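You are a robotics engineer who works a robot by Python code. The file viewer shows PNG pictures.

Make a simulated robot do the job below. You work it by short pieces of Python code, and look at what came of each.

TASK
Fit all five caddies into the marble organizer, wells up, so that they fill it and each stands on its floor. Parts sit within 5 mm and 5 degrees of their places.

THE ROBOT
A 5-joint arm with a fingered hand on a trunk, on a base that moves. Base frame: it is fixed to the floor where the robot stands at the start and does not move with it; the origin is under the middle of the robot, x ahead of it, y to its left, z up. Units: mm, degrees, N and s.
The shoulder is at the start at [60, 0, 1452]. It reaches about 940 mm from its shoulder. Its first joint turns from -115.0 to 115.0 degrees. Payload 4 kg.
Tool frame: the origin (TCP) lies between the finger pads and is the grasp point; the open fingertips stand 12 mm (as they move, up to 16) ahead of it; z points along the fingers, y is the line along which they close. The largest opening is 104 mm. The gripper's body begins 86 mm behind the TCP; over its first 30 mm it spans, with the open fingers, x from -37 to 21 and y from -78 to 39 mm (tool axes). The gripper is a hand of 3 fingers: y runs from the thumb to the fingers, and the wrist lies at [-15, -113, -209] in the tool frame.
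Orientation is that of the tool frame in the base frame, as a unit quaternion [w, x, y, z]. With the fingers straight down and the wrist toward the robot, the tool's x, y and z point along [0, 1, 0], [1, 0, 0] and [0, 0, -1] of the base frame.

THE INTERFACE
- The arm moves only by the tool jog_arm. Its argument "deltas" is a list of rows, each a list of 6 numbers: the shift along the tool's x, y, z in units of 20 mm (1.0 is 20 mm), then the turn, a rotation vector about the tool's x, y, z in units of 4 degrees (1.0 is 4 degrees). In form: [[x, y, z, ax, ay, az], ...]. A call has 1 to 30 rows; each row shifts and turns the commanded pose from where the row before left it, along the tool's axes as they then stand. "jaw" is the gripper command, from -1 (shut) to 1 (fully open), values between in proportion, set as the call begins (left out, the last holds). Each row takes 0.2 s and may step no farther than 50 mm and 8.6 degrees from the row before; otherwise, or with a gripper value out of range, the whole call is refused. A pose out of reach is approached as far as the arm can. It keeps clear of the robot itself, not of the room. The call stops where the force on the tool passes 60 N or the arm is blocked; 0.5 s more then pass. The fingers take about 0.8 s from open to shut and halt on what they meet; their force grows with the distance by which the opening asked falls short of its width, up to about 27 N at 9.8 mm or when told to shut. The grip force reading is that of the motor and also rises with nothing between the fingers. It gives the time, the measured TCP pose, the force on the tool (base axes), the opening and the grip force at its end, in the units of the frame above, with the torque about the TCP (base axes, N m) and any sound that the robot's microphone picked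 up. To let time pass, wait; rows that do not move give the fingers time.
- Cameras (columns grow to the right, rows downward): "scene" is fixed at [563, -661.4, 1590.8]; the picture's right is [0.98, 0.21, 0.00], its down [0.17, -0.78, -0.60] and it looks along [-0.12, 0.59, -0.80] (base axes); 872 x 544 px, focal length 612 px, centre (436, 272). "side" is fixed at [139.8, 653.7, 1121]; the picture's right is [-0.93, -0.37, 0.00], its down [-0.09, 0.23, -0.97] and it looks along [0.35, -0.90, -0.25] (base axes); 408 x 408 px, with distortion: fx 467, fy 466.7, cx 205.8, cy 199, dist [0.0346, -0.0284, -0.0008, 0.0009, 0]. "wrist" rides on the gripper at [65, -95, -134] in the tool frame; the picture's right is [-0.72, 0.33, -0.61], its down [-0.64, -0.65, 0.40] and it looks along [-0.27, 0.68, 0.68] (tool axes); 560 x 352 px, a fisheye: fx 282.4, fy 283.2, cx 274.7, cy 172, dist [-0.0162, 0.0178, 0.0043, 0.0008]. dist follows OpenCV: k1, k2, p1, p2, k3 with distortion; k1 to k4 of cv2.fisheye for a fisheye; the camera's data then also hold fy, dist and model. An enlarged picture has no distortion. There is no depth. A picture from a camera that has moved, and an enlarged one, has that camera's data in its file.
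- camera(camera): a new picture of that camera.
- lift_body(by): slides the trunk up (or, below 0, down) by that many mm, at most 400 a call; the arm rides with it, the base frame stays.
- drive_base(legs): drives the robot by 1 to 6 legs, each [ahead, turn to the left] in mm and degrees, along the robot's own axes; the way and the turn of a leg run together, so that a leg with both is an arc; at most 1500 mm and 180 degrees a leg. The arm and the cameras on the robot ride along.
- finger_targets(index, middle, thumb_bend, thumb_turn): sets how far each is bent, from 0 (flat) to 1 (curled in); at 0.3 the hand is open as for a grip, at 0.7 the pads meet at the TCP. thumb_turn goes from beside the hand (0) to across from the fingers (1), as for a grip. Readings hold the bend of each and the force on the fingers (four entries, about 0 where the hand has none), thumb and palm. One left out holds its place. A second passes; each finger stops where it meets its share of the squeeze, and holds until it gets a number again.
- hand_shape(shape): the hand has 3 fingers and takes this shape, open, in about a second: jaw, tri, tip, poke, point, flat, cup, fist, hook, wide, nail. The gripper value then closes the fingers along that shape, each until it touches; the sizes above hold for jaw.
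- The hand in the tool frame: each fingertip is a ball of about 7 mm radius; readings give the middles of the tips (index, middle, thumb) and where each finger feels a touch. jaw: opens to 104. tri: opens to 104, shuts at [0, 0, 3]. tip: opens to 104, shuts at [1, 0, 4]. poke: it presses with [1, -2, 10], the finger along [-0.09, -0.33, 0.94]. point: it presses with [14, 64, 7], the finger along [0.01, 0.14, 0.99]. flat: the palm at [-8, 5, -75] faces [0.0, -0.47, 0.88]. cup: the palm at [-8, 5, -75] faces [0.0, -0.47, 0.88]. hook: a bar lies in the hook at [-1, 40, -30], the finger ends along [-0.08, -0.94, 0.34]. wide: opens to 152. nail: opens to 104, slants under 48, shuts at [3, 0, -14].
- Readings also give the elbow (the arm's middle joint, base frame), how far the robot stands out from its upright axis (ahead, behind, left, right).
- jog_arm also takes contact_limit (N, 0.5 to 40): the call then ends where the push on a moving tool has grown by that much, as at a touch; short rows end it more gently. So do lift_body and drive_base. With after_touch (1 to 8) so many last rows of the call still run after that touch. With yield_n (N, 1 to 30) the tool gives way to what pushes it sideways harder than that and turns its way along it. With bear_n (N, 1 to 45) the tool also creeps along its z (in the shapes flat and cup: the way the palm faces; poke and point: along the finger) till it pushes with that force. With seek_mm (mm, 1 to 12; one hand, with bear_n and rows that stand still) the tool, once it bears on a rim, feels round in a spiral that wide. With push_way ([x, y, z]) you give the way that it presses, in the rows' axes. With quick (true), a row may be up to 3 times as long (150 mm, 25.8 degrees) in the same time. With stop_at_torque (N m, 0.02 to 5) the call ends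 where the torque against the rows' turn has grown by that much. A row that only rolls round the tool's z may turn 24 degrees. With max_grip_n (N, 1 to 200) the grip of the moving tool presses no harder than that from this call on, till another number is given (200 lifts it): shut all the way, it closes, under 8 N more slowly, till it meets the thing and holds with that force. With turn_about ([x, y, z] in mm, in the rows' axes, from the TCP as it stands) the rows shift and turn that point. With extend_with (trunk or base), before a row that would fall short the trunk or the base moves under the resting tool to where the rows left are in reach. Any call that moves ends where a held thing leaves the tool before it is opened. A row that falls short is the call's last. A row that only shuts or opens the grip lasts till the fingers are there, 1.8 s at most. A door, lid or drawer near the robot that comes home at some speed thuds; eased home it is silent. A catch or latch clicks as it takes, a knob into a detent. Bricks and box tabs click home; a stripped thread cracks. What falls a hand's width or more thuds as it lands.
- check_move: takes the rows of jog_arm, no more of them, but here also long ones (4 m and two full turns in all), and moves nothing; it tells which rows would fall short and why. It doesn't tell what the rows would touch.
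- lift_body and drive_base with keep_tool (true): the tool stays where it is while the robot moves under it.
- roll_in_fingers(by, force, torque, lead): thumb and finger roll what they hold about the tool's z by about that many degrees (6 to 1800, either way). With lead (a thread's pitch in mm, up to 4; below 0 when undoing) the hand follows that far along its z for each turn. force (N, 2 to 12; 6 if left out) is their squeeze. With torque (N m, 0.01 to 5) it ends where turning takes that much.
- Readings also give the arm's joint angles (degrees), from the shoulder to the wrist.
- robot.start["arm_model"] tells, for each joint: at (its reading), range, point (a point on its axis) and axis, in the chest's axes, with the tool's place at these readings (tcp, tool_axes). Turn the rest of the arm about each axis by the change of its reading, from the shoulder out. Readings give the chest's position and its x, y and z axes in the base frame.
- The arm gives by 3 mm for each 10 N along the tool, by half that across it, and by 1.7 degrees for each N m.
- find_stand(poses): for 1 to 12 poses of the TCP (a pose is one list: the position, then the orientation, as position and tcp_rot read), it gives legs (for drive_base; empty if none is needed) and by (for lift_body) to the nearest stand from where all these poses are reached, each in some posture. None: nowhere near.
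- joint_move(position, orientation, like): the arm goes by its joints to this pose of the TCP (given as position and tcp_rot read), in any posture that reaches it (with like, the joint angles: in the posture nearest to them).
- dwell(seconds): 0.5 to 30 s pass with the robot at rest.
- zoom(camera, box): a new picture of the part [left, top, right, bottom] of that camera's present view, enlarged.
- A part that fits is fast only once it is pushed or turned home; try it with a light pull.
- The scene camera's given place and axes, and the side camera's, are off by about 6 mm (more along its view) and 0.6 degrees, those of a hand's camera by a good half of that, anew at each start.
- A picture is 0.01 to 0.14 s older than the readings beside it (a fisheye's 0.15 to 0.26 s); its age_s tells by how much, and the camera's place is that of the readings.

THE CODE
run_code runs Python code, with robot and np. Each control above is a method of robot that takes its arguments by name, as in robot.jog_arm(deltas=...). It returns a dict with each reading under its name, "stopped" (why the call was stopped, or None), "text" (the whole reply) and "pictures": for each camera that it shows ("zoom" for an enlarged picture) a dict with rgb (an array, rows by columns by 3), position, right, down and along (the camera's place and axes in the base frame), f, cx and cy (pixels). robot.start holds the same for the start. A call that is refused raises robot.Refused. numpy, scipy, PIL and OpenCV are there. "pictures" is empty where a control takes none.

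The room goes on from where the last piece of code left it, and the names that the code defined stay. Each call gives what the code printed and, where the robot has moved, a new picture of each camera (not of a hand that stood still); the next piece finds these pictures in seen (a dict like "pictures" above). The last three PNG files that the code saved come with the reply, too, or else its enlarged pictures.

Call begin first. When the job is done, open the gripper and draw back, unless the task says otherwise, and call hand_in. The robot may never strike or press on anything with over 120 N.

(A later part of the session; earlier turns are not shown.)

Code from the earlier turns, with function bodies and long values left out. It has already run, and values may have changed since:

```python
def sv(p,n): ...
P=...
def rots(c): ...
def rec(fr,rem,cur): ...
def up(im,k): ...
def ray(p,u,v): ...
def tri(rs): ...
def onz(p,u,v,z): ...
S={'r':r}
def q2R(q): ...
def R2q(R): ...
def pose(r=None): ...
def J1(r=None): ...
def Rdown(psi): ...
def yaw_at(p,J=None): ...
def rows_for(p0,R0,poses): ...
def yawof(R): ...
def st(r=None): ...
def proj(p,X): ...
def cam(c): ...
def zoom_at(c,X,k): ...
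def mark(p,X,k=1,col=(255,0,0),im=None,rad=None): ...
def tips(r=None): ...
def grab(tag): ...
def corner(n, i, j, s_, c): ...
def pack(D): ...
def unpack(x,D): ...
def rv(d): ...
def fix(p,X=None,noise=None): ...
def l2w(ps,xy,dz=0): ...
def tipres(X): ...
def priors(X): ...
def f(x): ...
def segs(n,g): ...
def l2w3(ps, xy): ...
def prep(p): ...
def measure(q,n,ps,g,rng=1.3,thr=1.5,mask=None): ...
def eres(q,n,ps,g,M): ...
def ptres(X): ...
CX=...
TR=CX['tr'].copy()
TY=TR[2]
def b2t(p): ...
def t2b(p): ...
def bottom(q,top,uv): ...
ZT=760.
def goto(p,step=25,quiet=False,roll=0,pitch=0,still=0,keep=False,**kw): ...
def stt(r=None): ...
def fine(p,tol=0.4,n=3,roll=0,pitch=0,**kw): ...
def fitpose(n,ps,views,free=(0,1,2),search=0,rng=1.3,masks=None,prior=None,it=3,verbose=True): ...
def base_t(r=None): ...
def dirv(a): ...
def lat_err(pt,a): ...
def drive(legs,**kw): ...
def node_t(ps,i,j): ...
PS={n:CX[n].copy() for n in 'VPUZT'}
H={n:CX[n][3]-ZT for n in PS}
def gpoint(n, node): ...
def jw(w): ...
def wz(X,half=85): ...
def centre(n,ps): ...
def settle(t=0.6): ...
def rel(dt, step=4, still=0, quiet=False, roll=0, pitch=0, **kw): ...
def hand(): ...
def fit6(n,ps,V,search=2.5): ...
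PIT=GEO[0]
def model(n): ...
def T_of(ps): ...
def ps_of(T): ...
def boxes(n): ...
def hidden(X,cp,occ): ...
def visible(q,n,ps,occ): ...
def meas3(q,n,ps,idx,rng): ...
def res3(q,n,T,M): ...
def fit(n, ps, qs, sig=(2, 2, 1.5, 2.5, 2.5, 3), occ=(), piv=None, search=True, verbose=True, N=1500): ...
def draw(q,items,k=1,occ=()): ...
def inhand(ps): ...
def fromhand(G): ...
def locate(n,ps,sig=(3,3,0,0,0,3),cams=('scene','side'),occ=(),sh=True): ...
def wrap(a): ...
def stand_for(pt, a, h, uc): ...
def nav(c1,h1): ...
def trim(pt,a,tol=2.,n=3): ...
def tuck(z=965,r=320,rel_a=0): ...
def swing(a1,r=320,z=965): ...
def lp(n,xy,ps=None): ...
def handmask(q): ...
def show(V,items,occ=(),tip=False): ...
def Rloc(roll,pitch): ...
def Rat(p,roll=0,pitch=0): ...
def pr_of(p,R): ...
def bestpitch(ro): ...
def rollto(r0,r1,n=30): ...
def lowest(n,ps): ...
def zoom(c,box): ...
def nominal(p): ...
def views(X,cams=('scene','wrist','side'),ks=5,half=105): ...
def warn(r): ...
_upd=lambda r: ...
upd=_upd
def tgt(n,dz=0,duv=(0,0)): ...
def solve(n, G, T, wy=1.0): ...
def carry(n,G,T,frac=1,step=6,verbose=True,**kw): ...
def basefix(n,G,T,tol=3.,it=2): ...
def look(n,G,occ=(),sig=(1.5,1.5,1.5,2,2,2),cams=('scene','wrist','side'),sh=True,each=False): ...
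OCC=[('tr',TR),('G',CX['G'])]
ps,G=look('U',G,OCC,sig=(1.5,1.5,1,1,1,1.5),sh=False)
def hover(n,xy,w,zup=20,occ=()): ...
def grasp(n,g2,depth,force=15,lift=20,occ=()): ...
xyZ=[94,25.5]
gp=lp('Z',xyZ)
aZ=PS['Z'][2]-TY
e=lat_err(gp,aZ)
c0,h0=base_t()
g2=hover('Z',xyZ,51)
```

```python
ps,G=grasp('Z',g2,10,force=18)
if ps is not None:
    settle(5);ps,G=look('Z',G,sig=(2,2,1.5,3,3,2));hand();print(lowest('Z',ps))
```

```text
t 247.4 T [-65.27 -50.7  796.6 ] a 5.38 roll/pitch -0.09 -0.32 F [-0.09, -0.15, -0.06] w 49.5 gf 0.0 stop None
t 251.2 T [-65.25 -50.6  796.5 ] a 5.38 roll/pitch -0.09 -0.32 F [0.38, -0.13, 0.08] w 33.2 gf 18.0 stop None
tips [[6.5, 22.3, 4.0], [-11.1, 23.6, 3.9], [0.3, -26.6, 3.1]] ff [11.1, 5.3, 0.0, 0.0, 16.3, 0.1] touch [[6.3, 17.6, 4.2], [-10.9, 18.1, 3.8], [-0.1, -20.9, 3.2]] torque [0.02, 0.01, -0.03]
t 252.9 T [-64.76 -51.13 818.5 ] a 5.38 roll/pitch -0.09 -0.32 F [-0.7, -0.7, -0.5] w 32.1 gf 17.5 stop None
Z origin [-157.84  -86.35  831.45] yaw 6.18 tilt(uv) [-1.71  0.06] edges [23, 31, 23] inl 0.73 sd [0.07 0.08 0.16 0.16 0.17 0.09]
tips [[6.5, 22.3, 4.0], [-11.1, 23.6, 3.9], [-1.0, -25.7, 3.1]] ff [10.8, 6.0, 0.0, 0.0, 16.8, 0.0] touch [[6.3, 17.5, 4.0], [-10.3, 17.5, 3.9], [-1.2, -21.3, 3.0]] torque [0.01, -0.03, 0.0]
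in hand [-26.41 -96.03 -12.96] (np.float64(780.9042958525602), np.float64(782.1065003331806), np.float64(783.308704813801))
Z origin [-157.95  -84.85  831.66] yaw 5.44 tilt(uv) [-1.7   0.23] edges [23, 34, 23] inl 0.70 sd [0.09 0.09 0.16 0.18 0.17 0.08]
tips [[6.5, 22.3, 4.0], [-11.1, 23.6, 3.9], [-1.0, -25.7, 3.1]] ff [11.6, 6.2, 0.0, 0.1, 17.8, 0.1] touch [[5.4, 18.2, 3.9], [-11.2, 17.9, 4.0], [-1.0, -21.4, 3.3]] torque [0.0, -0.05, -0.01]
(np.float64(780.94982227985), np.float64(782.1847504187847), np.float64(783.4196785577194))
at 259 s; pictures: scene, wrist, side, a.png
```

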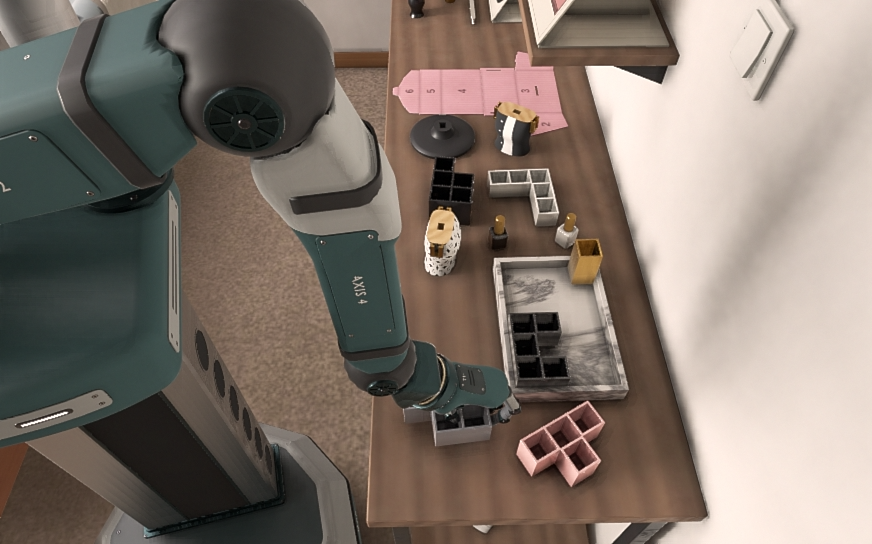

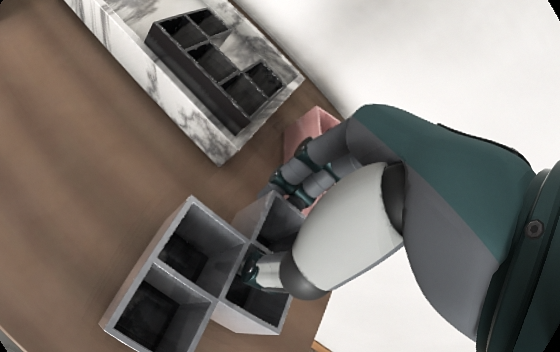

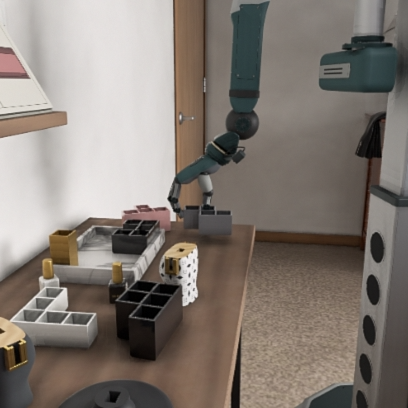

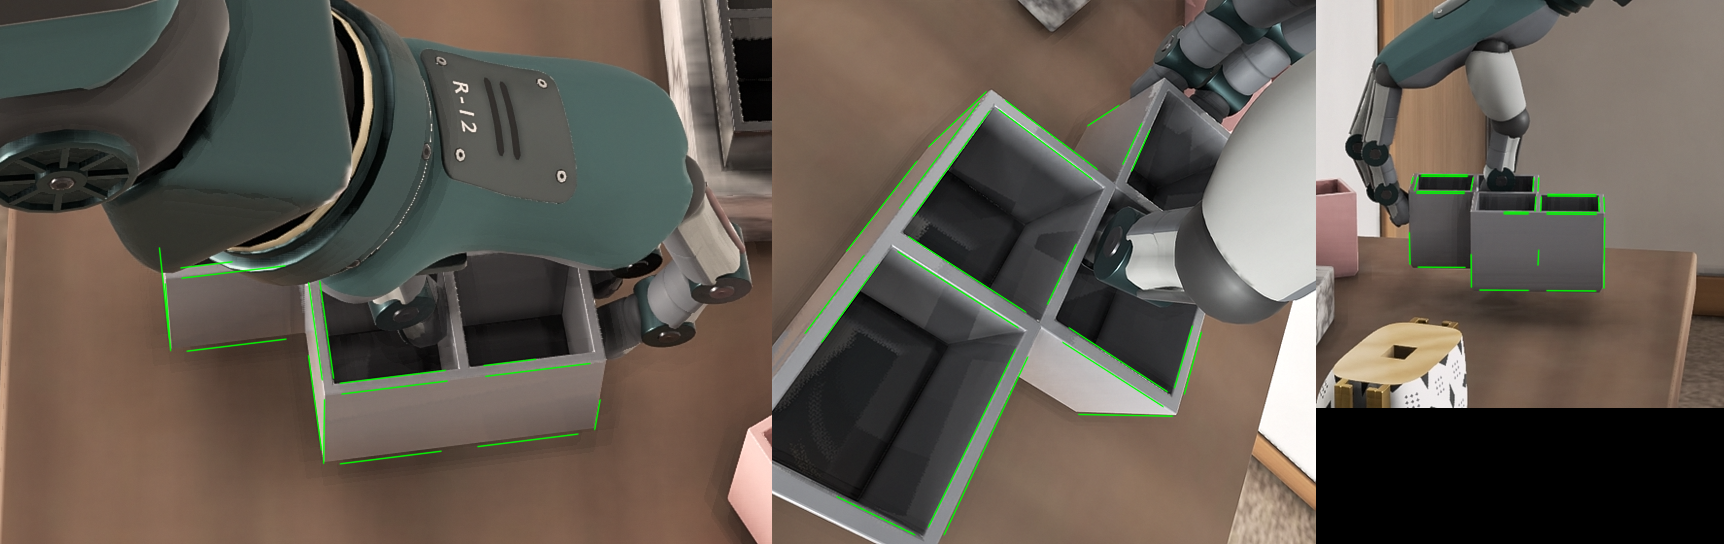

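```python
rel([0,0,95],step=12)
DZ=(-0.5,-0.6)
basefix('Z',G,tgt('Z',0,DZ))
carry('Z',G,tgt('Z',95,DZ),step=15);carry('Z',G,tgt('Z',50,DZ),step=8,still=2)
ps,G=look('Z',G,OCC,each=True);hand()
print('target origin',b2t(tgt('Z',0,DZ)[[0,1,3]]),solve('Z',G,tgt('Z',0,DZ)),S['r']['joint angles'])
```

```text
t 261.0 T [-65.67 -53.18 911.5 ] a 5.32 roll/pitch -0.24 -0.39 F [-0.3, 0.6, -1.2] w 31.7 gf 17.9 stop None
lat -95.95547122796322 a 2.0269988177170877 rp [ 2.63 -0.74]
base [-589.14   42.01] h -77.48 odo [-588.55   39.81] -77.44 tcp [-87.34  45.09 912.  ] w 31.6 stop None t 262.4
lat 0.8905296148439756 a 2.0269988177170877 rp [ 2.63 -0.74]
move [221.15 -20.59  -7.37] droll 2.82 dpitch -0.35 resid [-0.03 -0.01 -0.02] base lat 0.9
t 265.9 T [135.36  19.96 905.5 ] a -0.36 roll/pitch 2.50 -0.86 F [-0.6, 0.5, -1.9] w 31.6 gf 18.4 stop None
move [ -1.55   4.54 -45.87] droll 0.12 dpitch 0.12 resid [-0.01 -0.   -0.01] base lat 0.3
t 267.6 T [132.37  26.66 857.  ] a -0.11 roll/pitch 3.13 -1.00 F [0.19, -0.2, -0.91] w 31.7 gf 18.3 stop None
Z origin [ 36.76   4.95 868.68] yaw -0.95 tilt(uv) [-0.24 -1.02] edges [37, 13, 27] inl 0.67 sd [0.07 0.11 0.17 0.14 0.14 0.1 ]
Z origin [ 36.68   5.05 868.25] yaw -0.93 tilt(uv) [-0.17 -1.15] edges [37] inl 0.86 sd [0.07 0.28 0.4  0.2  0.15 0.12]
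Z origin [ 36.36   1.28 866.44] yaw 0.55 tilt(uv) [-0.75 -1.19] edges [33] inl 0.87 sd [0.11 0.1  0.27 0.19 0.26 0.1 ]
Z origin [ 37.     4.93 869.32] yaw -1.06 tilt(uv) [-1.01 -0.88] edges [28] inl 0.94 sd [0.48 0.87 0.24 0.31 0.13 0.32]
tips [[7.7, 22.1, 4.4], [-10.2, 22.7, 4.3], [1.5, -26.4, 2.7]] ff [12.1, 5.7, 0.0, 0.1, 17.7, 0.0] touch [[6.3, 17.3, 3.3], [-10.4, 18.2, 3.7], [1.2, -21.1, 3.9]] torque [-0.01, -0.03, -0.02]
target origin [ 37.54  -0.6  821.  ] {'p': array([ 722.32, -197.04,  807.96]), 'roll': np.float64(2.064302278761098), 'pitch': np.float64(0.017556273295910144), 'err': array([-0.88, -0.25, -0.6 ]), 'a': np.float64(3.7058314523329656), 'lat': np.float64(23.523273272402548), 'pex': array([132.62,  22.63, 807.71]), 'rp': array([3.59, 0.  ])} [-79.7, 78.2, 0.0, 62.7, 0.0, 1.2, 3.1]
at 268 s; pictures: scene, wrist, side, a.png
```

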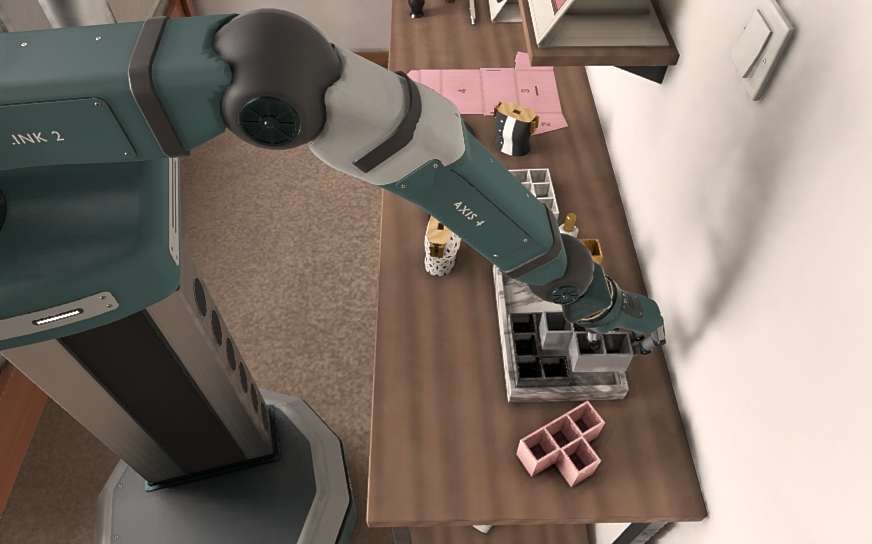

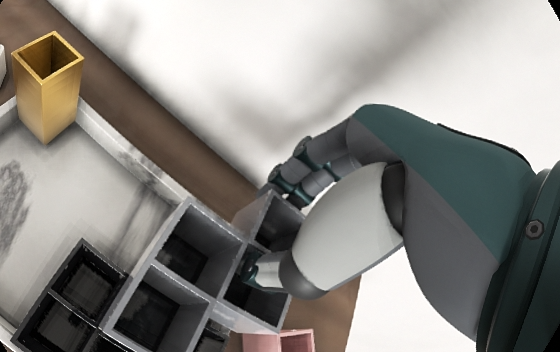

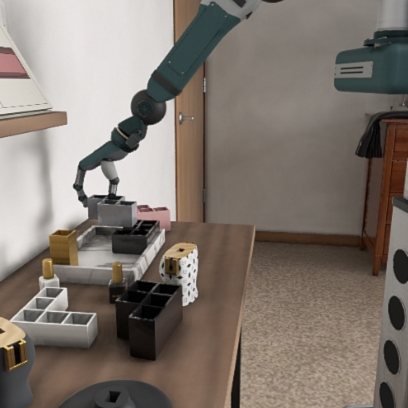

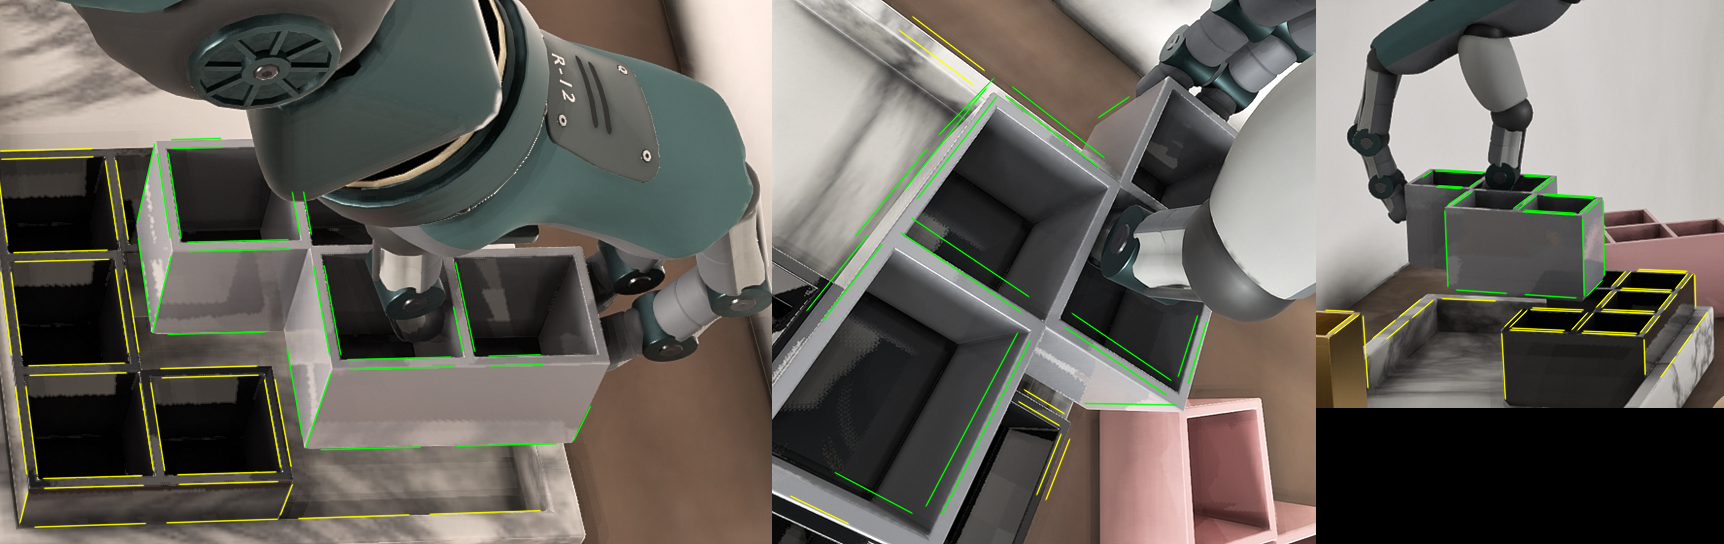

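```python
def look(n,G,occ=(),sig=(2,2,1.5,2,2,2),cams=('scene','side'),sh=True,wait=0.5):
    if wait: settle(wait)
    g=fromhand(G);V=views(centre(n,g)-[0,0,12],cams=cams);ps=fit(n,g,V,piv=pose()[0],sig=sig,occ=occ,N=1000)
    S['V']=V
    if sh: show(V,[(n,ps,(0,255,0))]+[(m,p_,(255,255,0)) for m,p_ in occ],list(occ)+[(n,ps)])
    return ps,inhand(ps)
def errs(n,ps,T):
    # horizontal error of the bottom corners against the target's
    X=np.array([np.r_[corner(n,i,j,PIT,.54),-H[n]] for i in range(5) for j in range(5) if sum((a_,b_) in set(P[n]) for a_ in(i-1,i) for b_ in(j-1,j))==1])
    t,R=T_of(ps);t2,R2=T_of(T);A=np.array([b2t(x) for x in t+X@R.T]);B=np.array([b2t(x) for x in t2+X@R2.T]);E=A-B
    print('   bottom err u',E[:,0].min().round(1),E[:,0].max().round(1),' v',E[:,1].min().round(1),E[:,1].max().round(1),' z',A[:,2].min().round(1),A[:,2].max().round(1));return E
ps,G=look('Z',G,OCC,sh=False);errs('Z',ps,tgt('Z',0,DZ))
s_=solve('Z',G,tgt('Z',0,DZ));print(s_['lat'])
if abs(s_['lat'])>10: drive([[-0.7*s_['lat']/(dirv(base_t()[1])@dirv(90)),0]])
for i in range(2):
    carry('Z',G,tgt('Z',46,DZ),step=3,still=2);ps,G=look('Z',G,OCC);errs('Z',ps,tgt('Z',0,DZ))
```

```text
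Z origin [ 36.78   4.96 869.46] yaw -1.15 tilt(uv) [-0.76 -0.45] edges [39, 27] inl 0.81 sd [0.07 0.17 0.19 0.19 0.13 0.11]
   bottom err u -0.4 1.1  v 2.6 4.9  z 820.5 822.4
32.43837576136957
base [-583.95   17.37] h -77.47 odo [-581.76   21.26] -77.24 tcp [138.23   5.16 858.  ] w 32.1 stop None t 269.7
move [-5.51 17.99 -2.04] droll 0.76 dpitch 0.42 resid [-0.3  -0.09 -0.21] base lat 8.0
t 271.6 T [132.52  24.77 856.8 ] a 0.64 roll/pitch 3.81 -0.03 F [0.35, 0.23, -0.64] w 32.1 gf 17.7 stop None
Z origin [ 37.15  -1.95 868.06] yaw 0.81 tilt(uv) [-0.08  0.03] edges [39, 26] inl 0.79 sd [0.07 0.17 0.19 0.2  0.13 0.11]
   bottom err u -1.5 -0.4  v -1.4 0.2  z 819.9 820.0
move [ 0.82 -0.01 -1.06] droll 0.73 dpitch -0.03 resid [0.35 0.11 0.24] base lat -9.3
t 272.8 T [131.97  24.6  853.6 ] a 0.07 roll/pitch 4.49 -0.01 F [-0.02, -0.17, -0.63] w 32.1 gf 17.6 stop None
Z origin [ 37.27  -1.   865.91] yaw 0.27 tilt(uv) [ 0.53 -0.11] edges [37, 26] inl 0.75 sd [0.07 0.23 0.22 0.25 0.15 0.14]
   bottom err u -0.5 -0.2  v 0.0 0.6  z 818.0 818.8
at 273 s; pictures: scene, wrist, side, a.png
```

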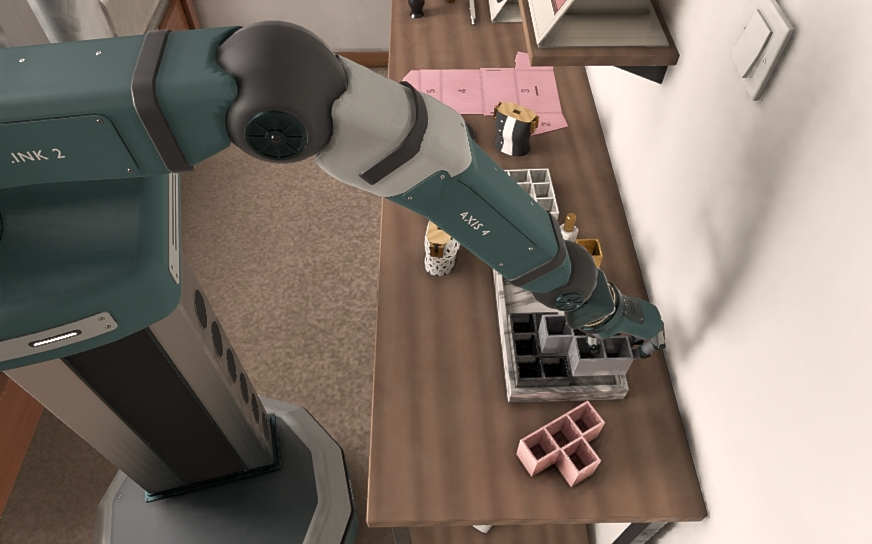

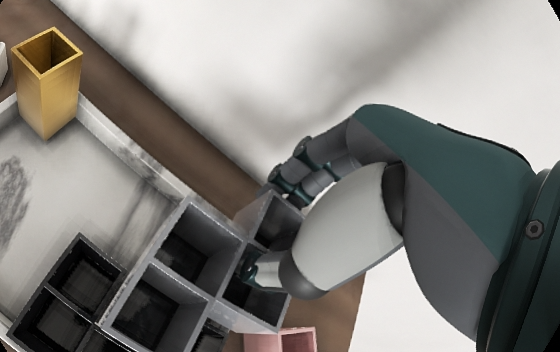

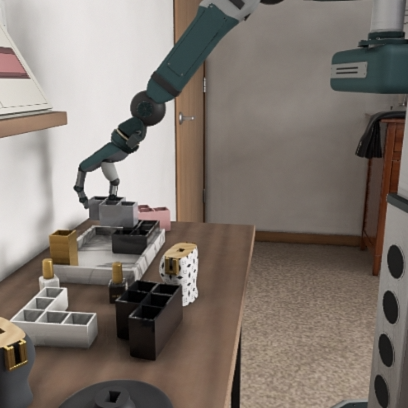

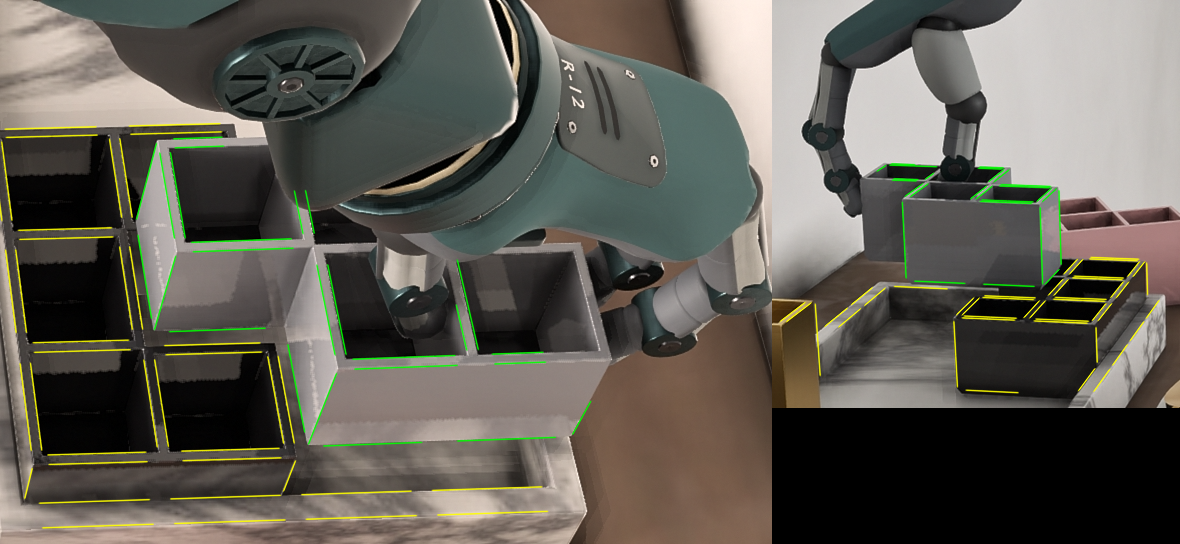

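```python
r=rel([0.2,-0.2,-20],step=1.5,contact_limit=3,still=2)
ps,G=look('Z',G,OCC,sig=(1.2,1.2,1.5,1.5,1.5,1.2));E=errs('Z',ps,tgt('Z',0,DZ));hand()
if not r['stopped'] and np.abs(E[:,:2]).max()<2.2:
    m=E.mean(0);r=rel([-m[0],-m[1],-14],step=1.5,contact_limit=3,still=2)
    ps,G=look('Z',G,OCC,sig=(1.2,1.2,1.5,1.5,1.5,1.2));E=errs('Z',ps,tgt('Z',0,DZ));hand()
```

```text
t 276.7 T [132.66  21.96 835.2 ] a -0.01 roll/pitch 4.45 -0.16 F [-0.14, 0.33, -0.83] w 32.1 gf 18.1 stop None
Z origin [ 37.68  -2.03 847.17] yaw -0.22 tilt(uv) [0.55 0.02] edges [30, 21] inl 0.81 sd [0.08 0.28 0.24 0.32 0.15 0.14]
   bottom err u 0.1 0.4  v -1.4 -1.0  z 799.1 799.9
tips [[7.7, 22.1, 4.4], [-10.2, 22.7, 4.3], [1.9, -26.1, 2.8]] ff [12.0, 6.2, 0.0, 0.0, 18.1, 0.1] touch [[6.9, 17.9, 3.5], [-10.0, 18.5, 3.8], [1.4, -20.1, 3.8]] torque [0.0, -0.04, -0.02]
t 279.8 T [132.38  24.6  821.6 ] a 0.07 roll/pitch 4.76 -0.02 F [-0.25, -0.05, -1.07] w 32.1 gf 18.1 stop None
Z origin [ 36.77  -0.38 833.31] yaw -0.06 tilt(uv) [-0.37 -0.06] edges [24, 19] inl 0.86 sd [0.09 0.26 0.19 0.29 0.15 0.17]
   bottom err u -0.7 -0.6  v -0.2 -0.1  z 784.8 785.4
tips [[7.7, 22.1, 4.4], [-10.2, 22.7, 4.3], [0.4, -26.0, 3.0]] ff [11.8, 6.4, 0.0, 0.1, 18.0, 0.0] touch [[7.2, 18.0, 4.9], [-9.5, 17.4, 3.5], [-0.1, -20.2, 3.0]] torque [0.03, -0.05, 0.0]
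at 280 s; pictures: scene, wrist, side, a.png
```

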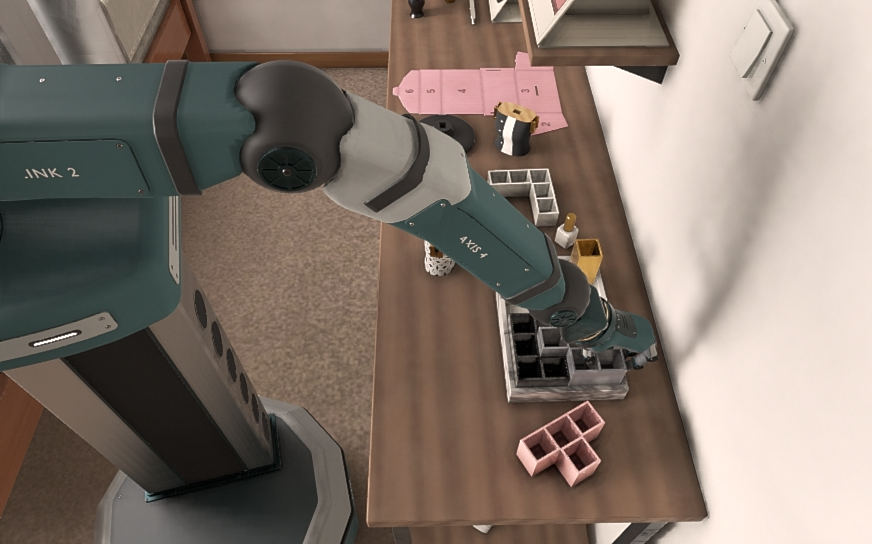

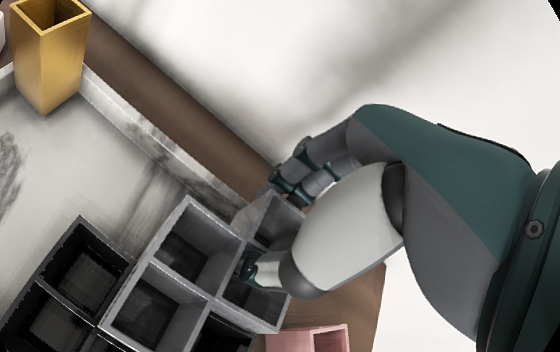

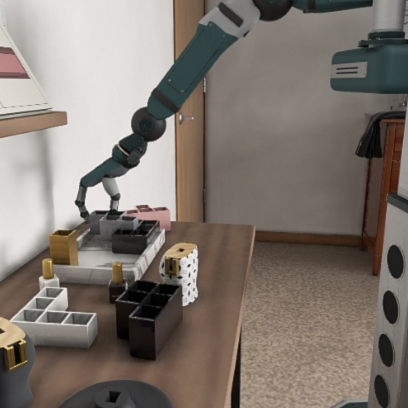

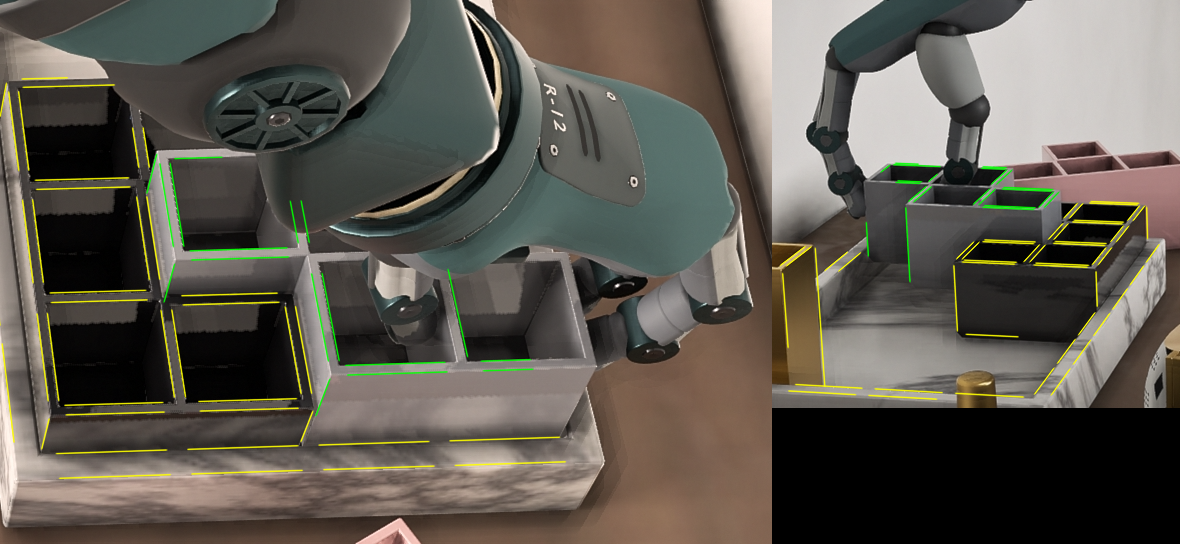

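```python
r=rel([0.3,-0.3,-13],step=1.2,contact_limit=3,still=2)
rel([0,-1.5,0],step=.7,contact_limit=2.5,still=2)
ps,G=look('Z',G,OCC,sig=(1.2,1.2,1.5,1.5,1.5,1.2),sh=False);E=errs('Z',ps,tgt('Z'));stt()
def release(w0,w1,up=35):
    upd(robot.jog_arm(deltas=[[0]*6]*3,jaw=jw(w0)));upd(robot.jog_arm(deltas=[[0]*6]*3,jaw=jw(w1)));stt()
    r=rel([0,0,up],step=3,contact_limit=3);return r
if ps[3]<824:
    r=release(40,48)
    if not r['stopped']:
        rel([-40,0,90],step=20);goto(t2b([-100,200,950]));S['rp']=(0,0);settle()
        PS['Z']=locate('Z',tgt('Z'),sig=(1.5,1.5,.7,.5,.5,1),occ=OCC);errs('Z',PS['Z'],tgt('Z'))
        PS['U']=locate('U',PS['U'],sig=(1,1,.7,.5,.5,1),occ=OCC[:2]+[('Z',PS['Z'])],sh=False);errs('U',PS['U'],tgt('U'))
```

```text
t 283.2 T [133.76  23.95 808.1 ] a -0.10 roll/pitch 4.60 -0.10 F [-1.0, 0.9, 0.9] w 32.1 gf 18.0 stop stopped in row 12: the force on the tool changed by as much as was asked; the commanded pose now lies on the row's line, as far along as the tool got
t 284.4 T [132.43  23.15 809.7 ] a -0.10 roll/pitch 4.60 -0.09 F [-1.29, 2.44, -0.32] w 32.1 gf 18.3 stop None
Z origin [ 37.17  -1.99 821.57] yaw -0.35 tilt(uv) [0.86 0.15] edges [22, 21] inl 0.94 sd [0.08 0.25 0.16 0.29 0.15 0.15]
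   bottom err u -1.0 -0.5  v -2.0 -1.3  z 773.3 774.7
t 284.9 T [132.43  23.15 809.7 ] a -0.10 roll/pitch 4.60 -0.09 F [-1.27, 2.6, -0.33] w 32.1 gf 18.2 stop None
t 287.1 T [133.58  21.53 808.2 ] a -0.10 roll/pitch 4.60 -0.09 F [-0.04, 0.07, -0.37] w 46.8 gf 0.0 stop None
t 289.9 T [132.75  24.   842.3 ] a -0.10 roll/pitch 4.71 -0.19 F [-0.2, -0.3, 0.2] w 46.8 gf 0.0 stop None
t 291.4 T [ 92.72  21.54 931.8 ] a 0.06 roll/pitch 4.55 -0.26 F [0.3, -0.5, -0.6] w 46.8 gf 0.1 stop None
t 293.9 T [-97.92 196.33 953.7 ] a 25.33 roll/pitch -0.43 0.00 F [-0.1, 0.8, 0.0] w 46.8 gf 0.0 stop None
Z origin [ 37.26  -1.4  821.3 ] yaw -0.10 tilt(uv) [0.   0.06] edges [54, 25] inl 0.99 sd [0.04 0.07 0.1  0.13 0.1  0.08]
   bottom err u -0.8 -0.7  v -1.6 -1.4  z 773.2 773.3
U origin [ 74.59 112.89 814.51] yaw -180.10 tilt(uv) [-0.15  0.43] edges [65, 31] inl 0.92 sd [0.04 0.09 0.12 0.1  0.14 0.06]
   bottom err u -2.0 -1.8  v -1.3 -1.2  z 772.5 773.4
at 295 s; pictures: scene, wrist, side, a.png
```

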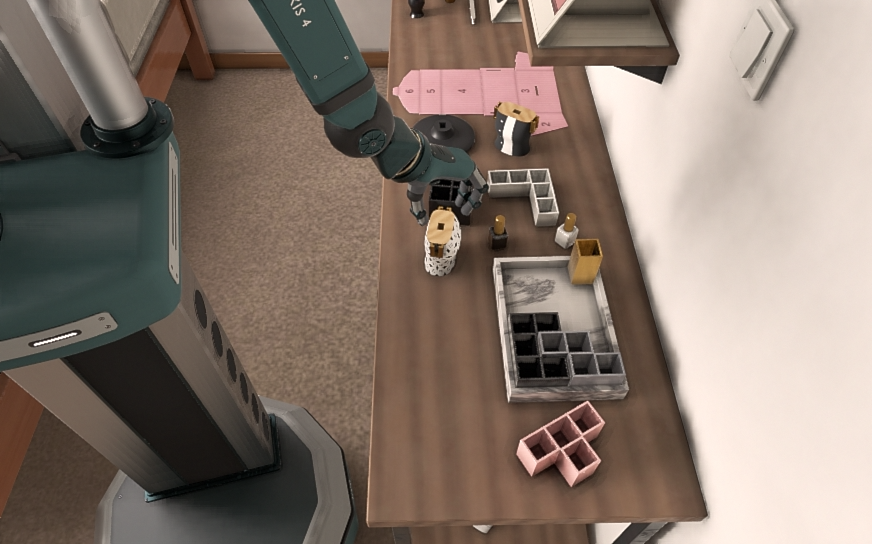

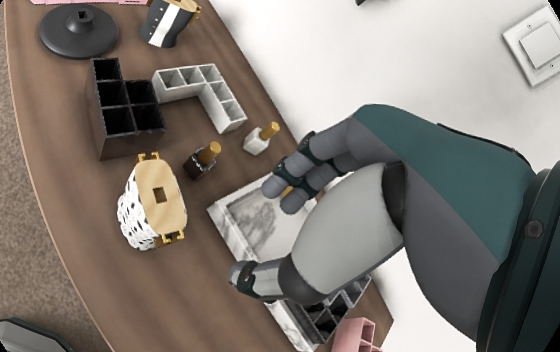

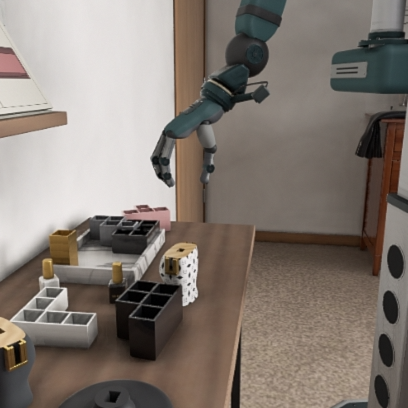

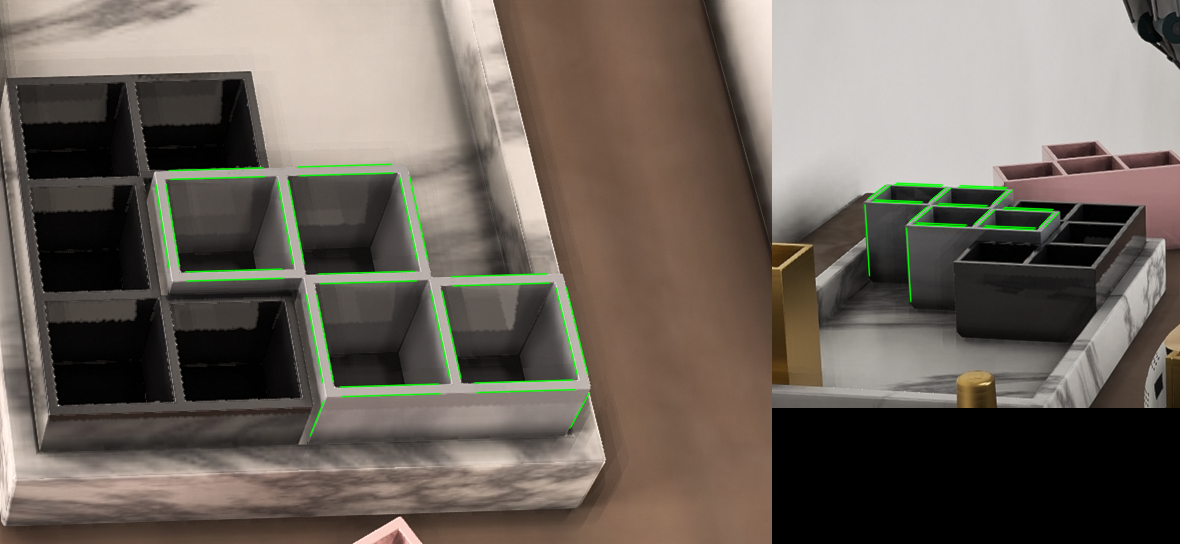

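```python
OCC=[('tr',TR),('G',CX['G']),('U',PS['U']),('Z',PS['Z'])]
swing(5,470,940)
xyV=[2.5*PIT,62];gp=lp('V',xyV);aV=PS['V'][2]-TY
c1,d=stand_for(gp,aV,-85,-575);print(gp,aV,c1,d)
nav(c1,-88);trim(gp,aV)
goto(t2b([-30,gp[1]-2,885]),jaw=jw(50));goto(t2b([35,gp[1]-1,855]),step=12);goto(t2b([65,gp[1],828]),step=8,still=2,contact_limit=4);S['rp']=(0,0);settle()
a=zoom('side',[0,40,200,330]);b=zoom('scene',[420,0,720,240])
```

```text
t 296.6 T [-102.22    4.05  938.5 ] a 3.18 roll/pitch 0.35 0.30 F [0.9, 0.0, 0.7] w 46.8 gf 0.0 stop None
[ 93.21 391.48 796.13] 1.0328659158529128 [-575.   424.1] 663.358211367031
base [-582.07   20.  ] h -90.84 odo [-587.04   19.88] -90.74 tcp [-118.22 -106.83  938.8 ] w 46.8 stop None t 297.9
base [-577.48  412.14] h -90.91 odo [-578.65  409.85] -91.14 tcp [-112.65  284.25  939.4 ] w 46.8 stop None t 300.2
base [-577.86  411.82] h -87.94 odo [-579.77  410.74] -87.84 tcp [-107.   308.6  939.1] w 46.8 stop None t 300.9
base [-579.07  423.75] h -87.92 odo [-578.27  420.26] -87.94 tcp [-106.51  320.32  939.4 ] w 46.8 stop None t 302.0
lateral -0.4165305655081024 bearing there 1.0684601299123173
t 303.4 T [-30.98 390.48 883.7 ] a 1.12 roll/pitch 0.15 0.07 F [0.1, -0.6, 0.0] w 48.9 gf 0.1 stop None
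t 304.9 T [ 36.56 387.56 855.2 ] a 0.96 roll/pitch -0.00 -0.00 F [-0.1, 0.2, 1.0] w 48.9 gf 0.0 stop None
t 307.1 T [ 63.82 393.35 830.1 ] a 1.37 roll/pitch -0.27 0.02 F [0.3, -0.2, -0.35] w 48.9 gf 0.1 stop None
at 308 s; pictures: scene, wrist, side, 397_zoom.png, 398_zoom.png
```

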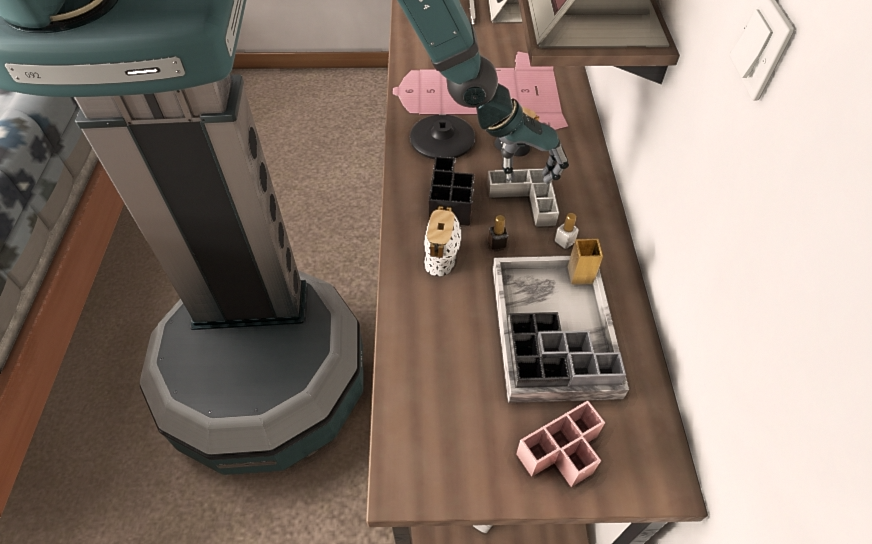

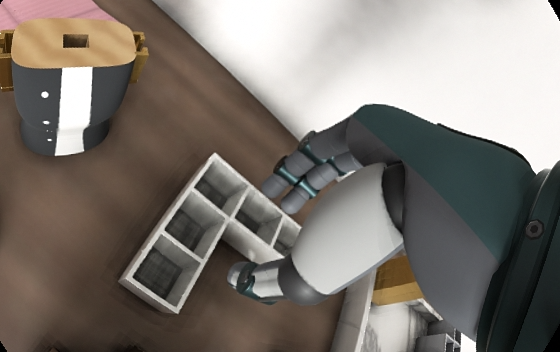

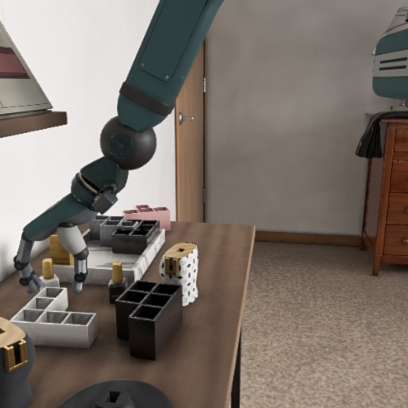

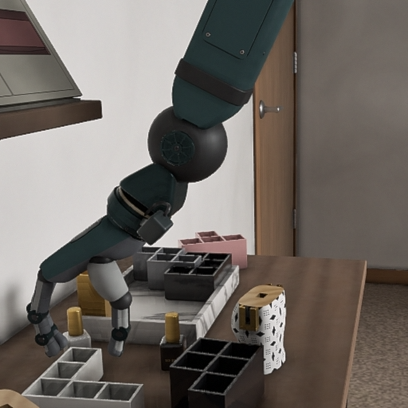

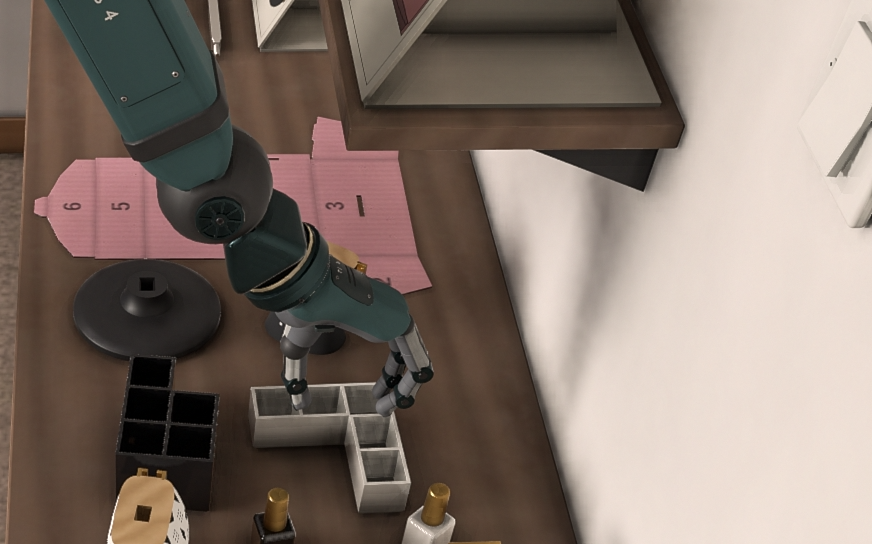

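```python
d=gp+[0,0,17]-b2t(pose()[0]);rel(d,step=4,still=2,contact_limit=4);settle()
V=views(centre('V',PS['V']))
pw=fit('V',PS['V'],[V['wrist']],sig=(2,2,0,0,0,1),N=500);fit('V',PS['V'],[V['scene']],sig=(2,2,0,0,0,1),N=500)
g2=(gp+lp('V',xyV,pw))/2;print(g2-b2t(pose()[0]))
ps,G=grasp('V',g2,10,force=18)
```

```text
t 310.1 T [ 93.32 390.66 811.7 ] a 1.21 roll/pitch -0.42 -0.05 F [-0.17, -0.63, -0.01] w 48.9 gf 0.1 stop None
V origin [ -2.45 328.07 796.13] yaw 0.73 tilt(uv) [0. 0.] edges [41] inl 0.82 sd [0.08 0.05 0.   0.   0.   0.07]
V origin [ -0.81 327.79 796.13] yaw 1.02 tilt(uv) [0. 0.] edges [68] inl 0.97 sd [0.04 0.05 0.   0.   0.   0.05]
[ -0.8    0.73 -15.47]
t 314.4 T [ 92.18 391.87 785.9 ] a 1.21 roll/pitch -0.27 0.02 F [-0.1, -0.1, 0.09] w 48.9 gf 0.0 stop None
t 318.2 T [ 92.25 391.75 785.8 ] a 1.21 roll/pitch -0.27 0.02 F [-0.27, 0.26, -0.19] w 31.5 gf 17.9 stop None
tips [[7.6, 22.0, 3.8], [-11.4, 22.3, 3.6], [1.0, -25.1, 3.1]] ff [10.3, 5.7, 0.0, 0.0, 15.9, 0.1] touch [[6.9, 17.3, 4.5], [-10.6, 16.8, 4.2], [0.2, -20.0, 2.7]] torque [0.0, 0.01, -0.04]
t 320.1 T [ 92.47 391.8  806.2 ] a 1.37 roll/pitch -0.27 0.02 F [-0.8, -0.2, -1.1] w 30.9 gf 17.8 stop None
V origin [ -4.29 328.93 816.48] yaw 0.60 tilt(uv) [-0.06 -0.42] edges [52, 42] inl 0.87 sd [0.04 0.07 0.05 0.07 0.05 0.05]
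tips [[7.6, 22.0, 3.8], [-11.4, 22.3, 3.6], [1.5, -25.0, 3.0]] ff [10.5, 5.5, 0.1, 0.1, 15.9, 0.1] touch [[6.8, 16.5, 3.5], [-11.0, 16.7, 3.8], [0.7, -19.6, 3.2]] torque [0.0, -0.03, -0.02]
in hand [-60.58 -98.14  -9.78] (np.float64(780.3489733899455), np.float64(780.9221186436345), np.float64(781.3100995297592))
at 321 s; pictures: scene, wrist, side, a.png
```

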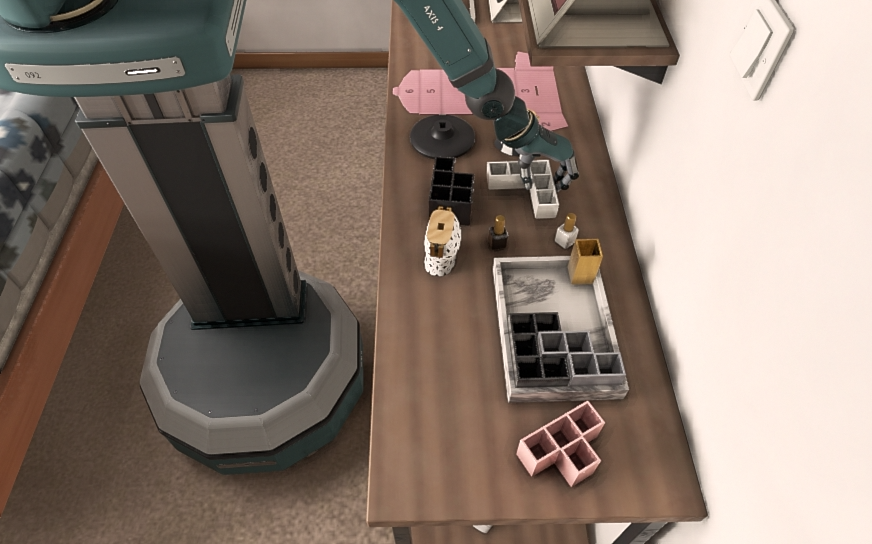

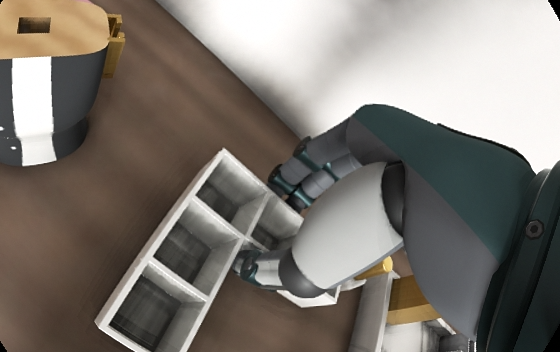

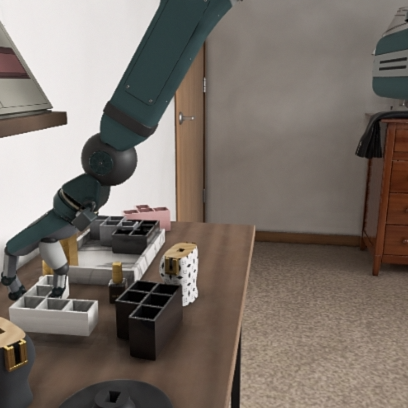

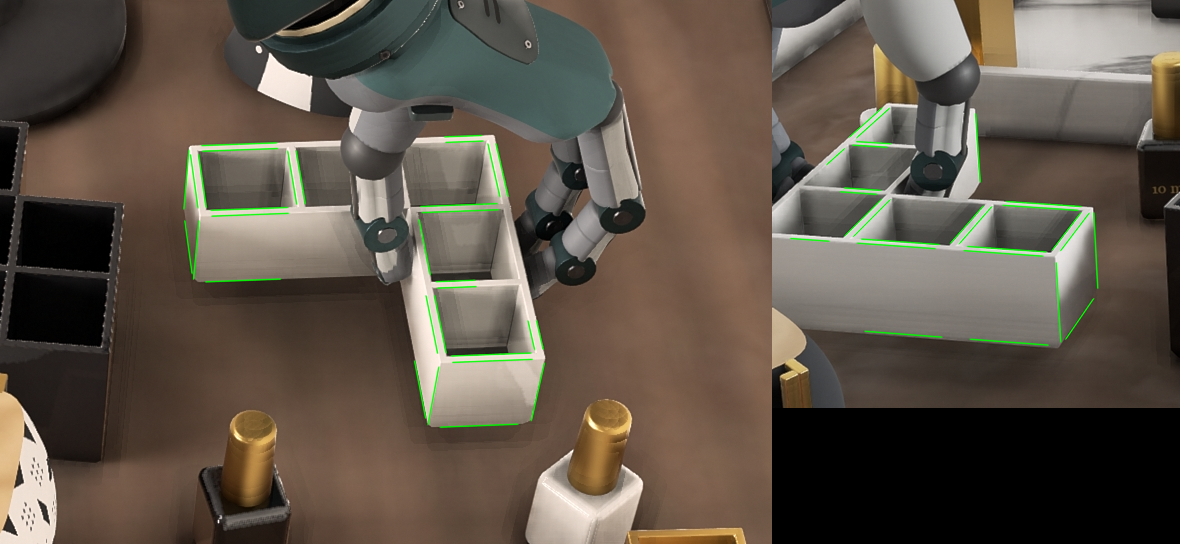

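```python
rel([-11,0,25],step=3,contact_limit=4);rel([-4,0,32],step=3,contact_limit=4);rel([-45,0,20],step=5,contact_limit=4);rel([-115,0,60],step=15)
def comxy(n): return (np.mean(P[n],0)+.5)*PIT
def table_pose(n,uv,yaw,dz=0):
    o_=np.array(uv)-rv([0,0,yaw])[:2,:2]@comxy(n);p=t2b(o_);return np.array([p[0],p[1],TY+yaw,ZT+H[n]+dz,0,0])
TV=table_pose('V',(-112,70),45);s_=solve('V',G,TV);print(s_)
c1,d=stand_for(s_['pex'],s_['a'],-55,-570);print(c1,d,lowest('V',fromhand(G)))
nav(c1,-55);hand()
```

```text
t 323.0 T [ 81.84 392.13 830.8 ] a 1.37 roll/pitch -0.27 0.02 F [-1.2, 0.0, -0.8] w 30.9 gf 17.6 stop None
t 325.7 T [ 77.14 392.25 865.6 ] a 1.21 roll/pitch -0.27 0.02 F [0.7, 0.0, -1.4] w 31.0 gf 17.8 stop None
t 328.1 T [ 32.95 392.15 882.2 ] a 1.37 roll/pitch -0.27 0.02 F [-0.1, 0.6, -0.8] w 31.0 gf 18.2 stop None
t 330.3 T [-83.13 391.5  944.1 ] a 1.53 roll/pitch 0.38 -0.11 F [0.3, 0.8, -1.1] w 31.0 gf 18.2 stop None
{'p': array([ 499.37, -188.73,  771.55]), 'roll': np.float64(-69.16453208376065), 'pitch': np.float64(24.504961194067462), 'err': array([-33.03,   7.56,  -6.89]), 'a': np.float64(45.65794902832335), 'lat': np.float64(562.3577230251548), 'pex': array([-87.01,  80.32, 785.39]), 'rp': array([-0.15,  0.44])}
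[-570.   -351.28] 657.3519606539335 (np.float64(917.8732185426707), np.float64(918.5380325795677), np.float64(919.1731610597175))
base [-579.44  421.37] h -89.42 odo [-578.6   423.53] -89.24 tcp [-84.15 378.06 944.9 ] w 31.0 stop None t 330.9
base [-569.81 -351.24] h -89.26 odo [-571.66 -351.2 ] -89.24 tcp [ -74.9  -391.88  944.5 ] w 31.0 stop None t 335.1
base [-569.91 -351.22] h -54.80 odo [-565.78 -351.61] -54.74 tcp [-136.44 -104.74  945.1 ] w 31.1 stop None t 337.5
tips [[6.0, 22.0, 4.4], [-11.5, 22.0, 3.8], [1.7, -24.3, 2.7]] ff [10.6, 6.5, 0.0, 0.0, 17.2, 0.0] touch [[6.8, 18.0, 3.7], [-10.9, 17.2, 3.8], [0.2, -20.4, 3.5]] torque [0.03, -0.06, 0.0]
at 337 s; pictures: scene, wrist, side
```

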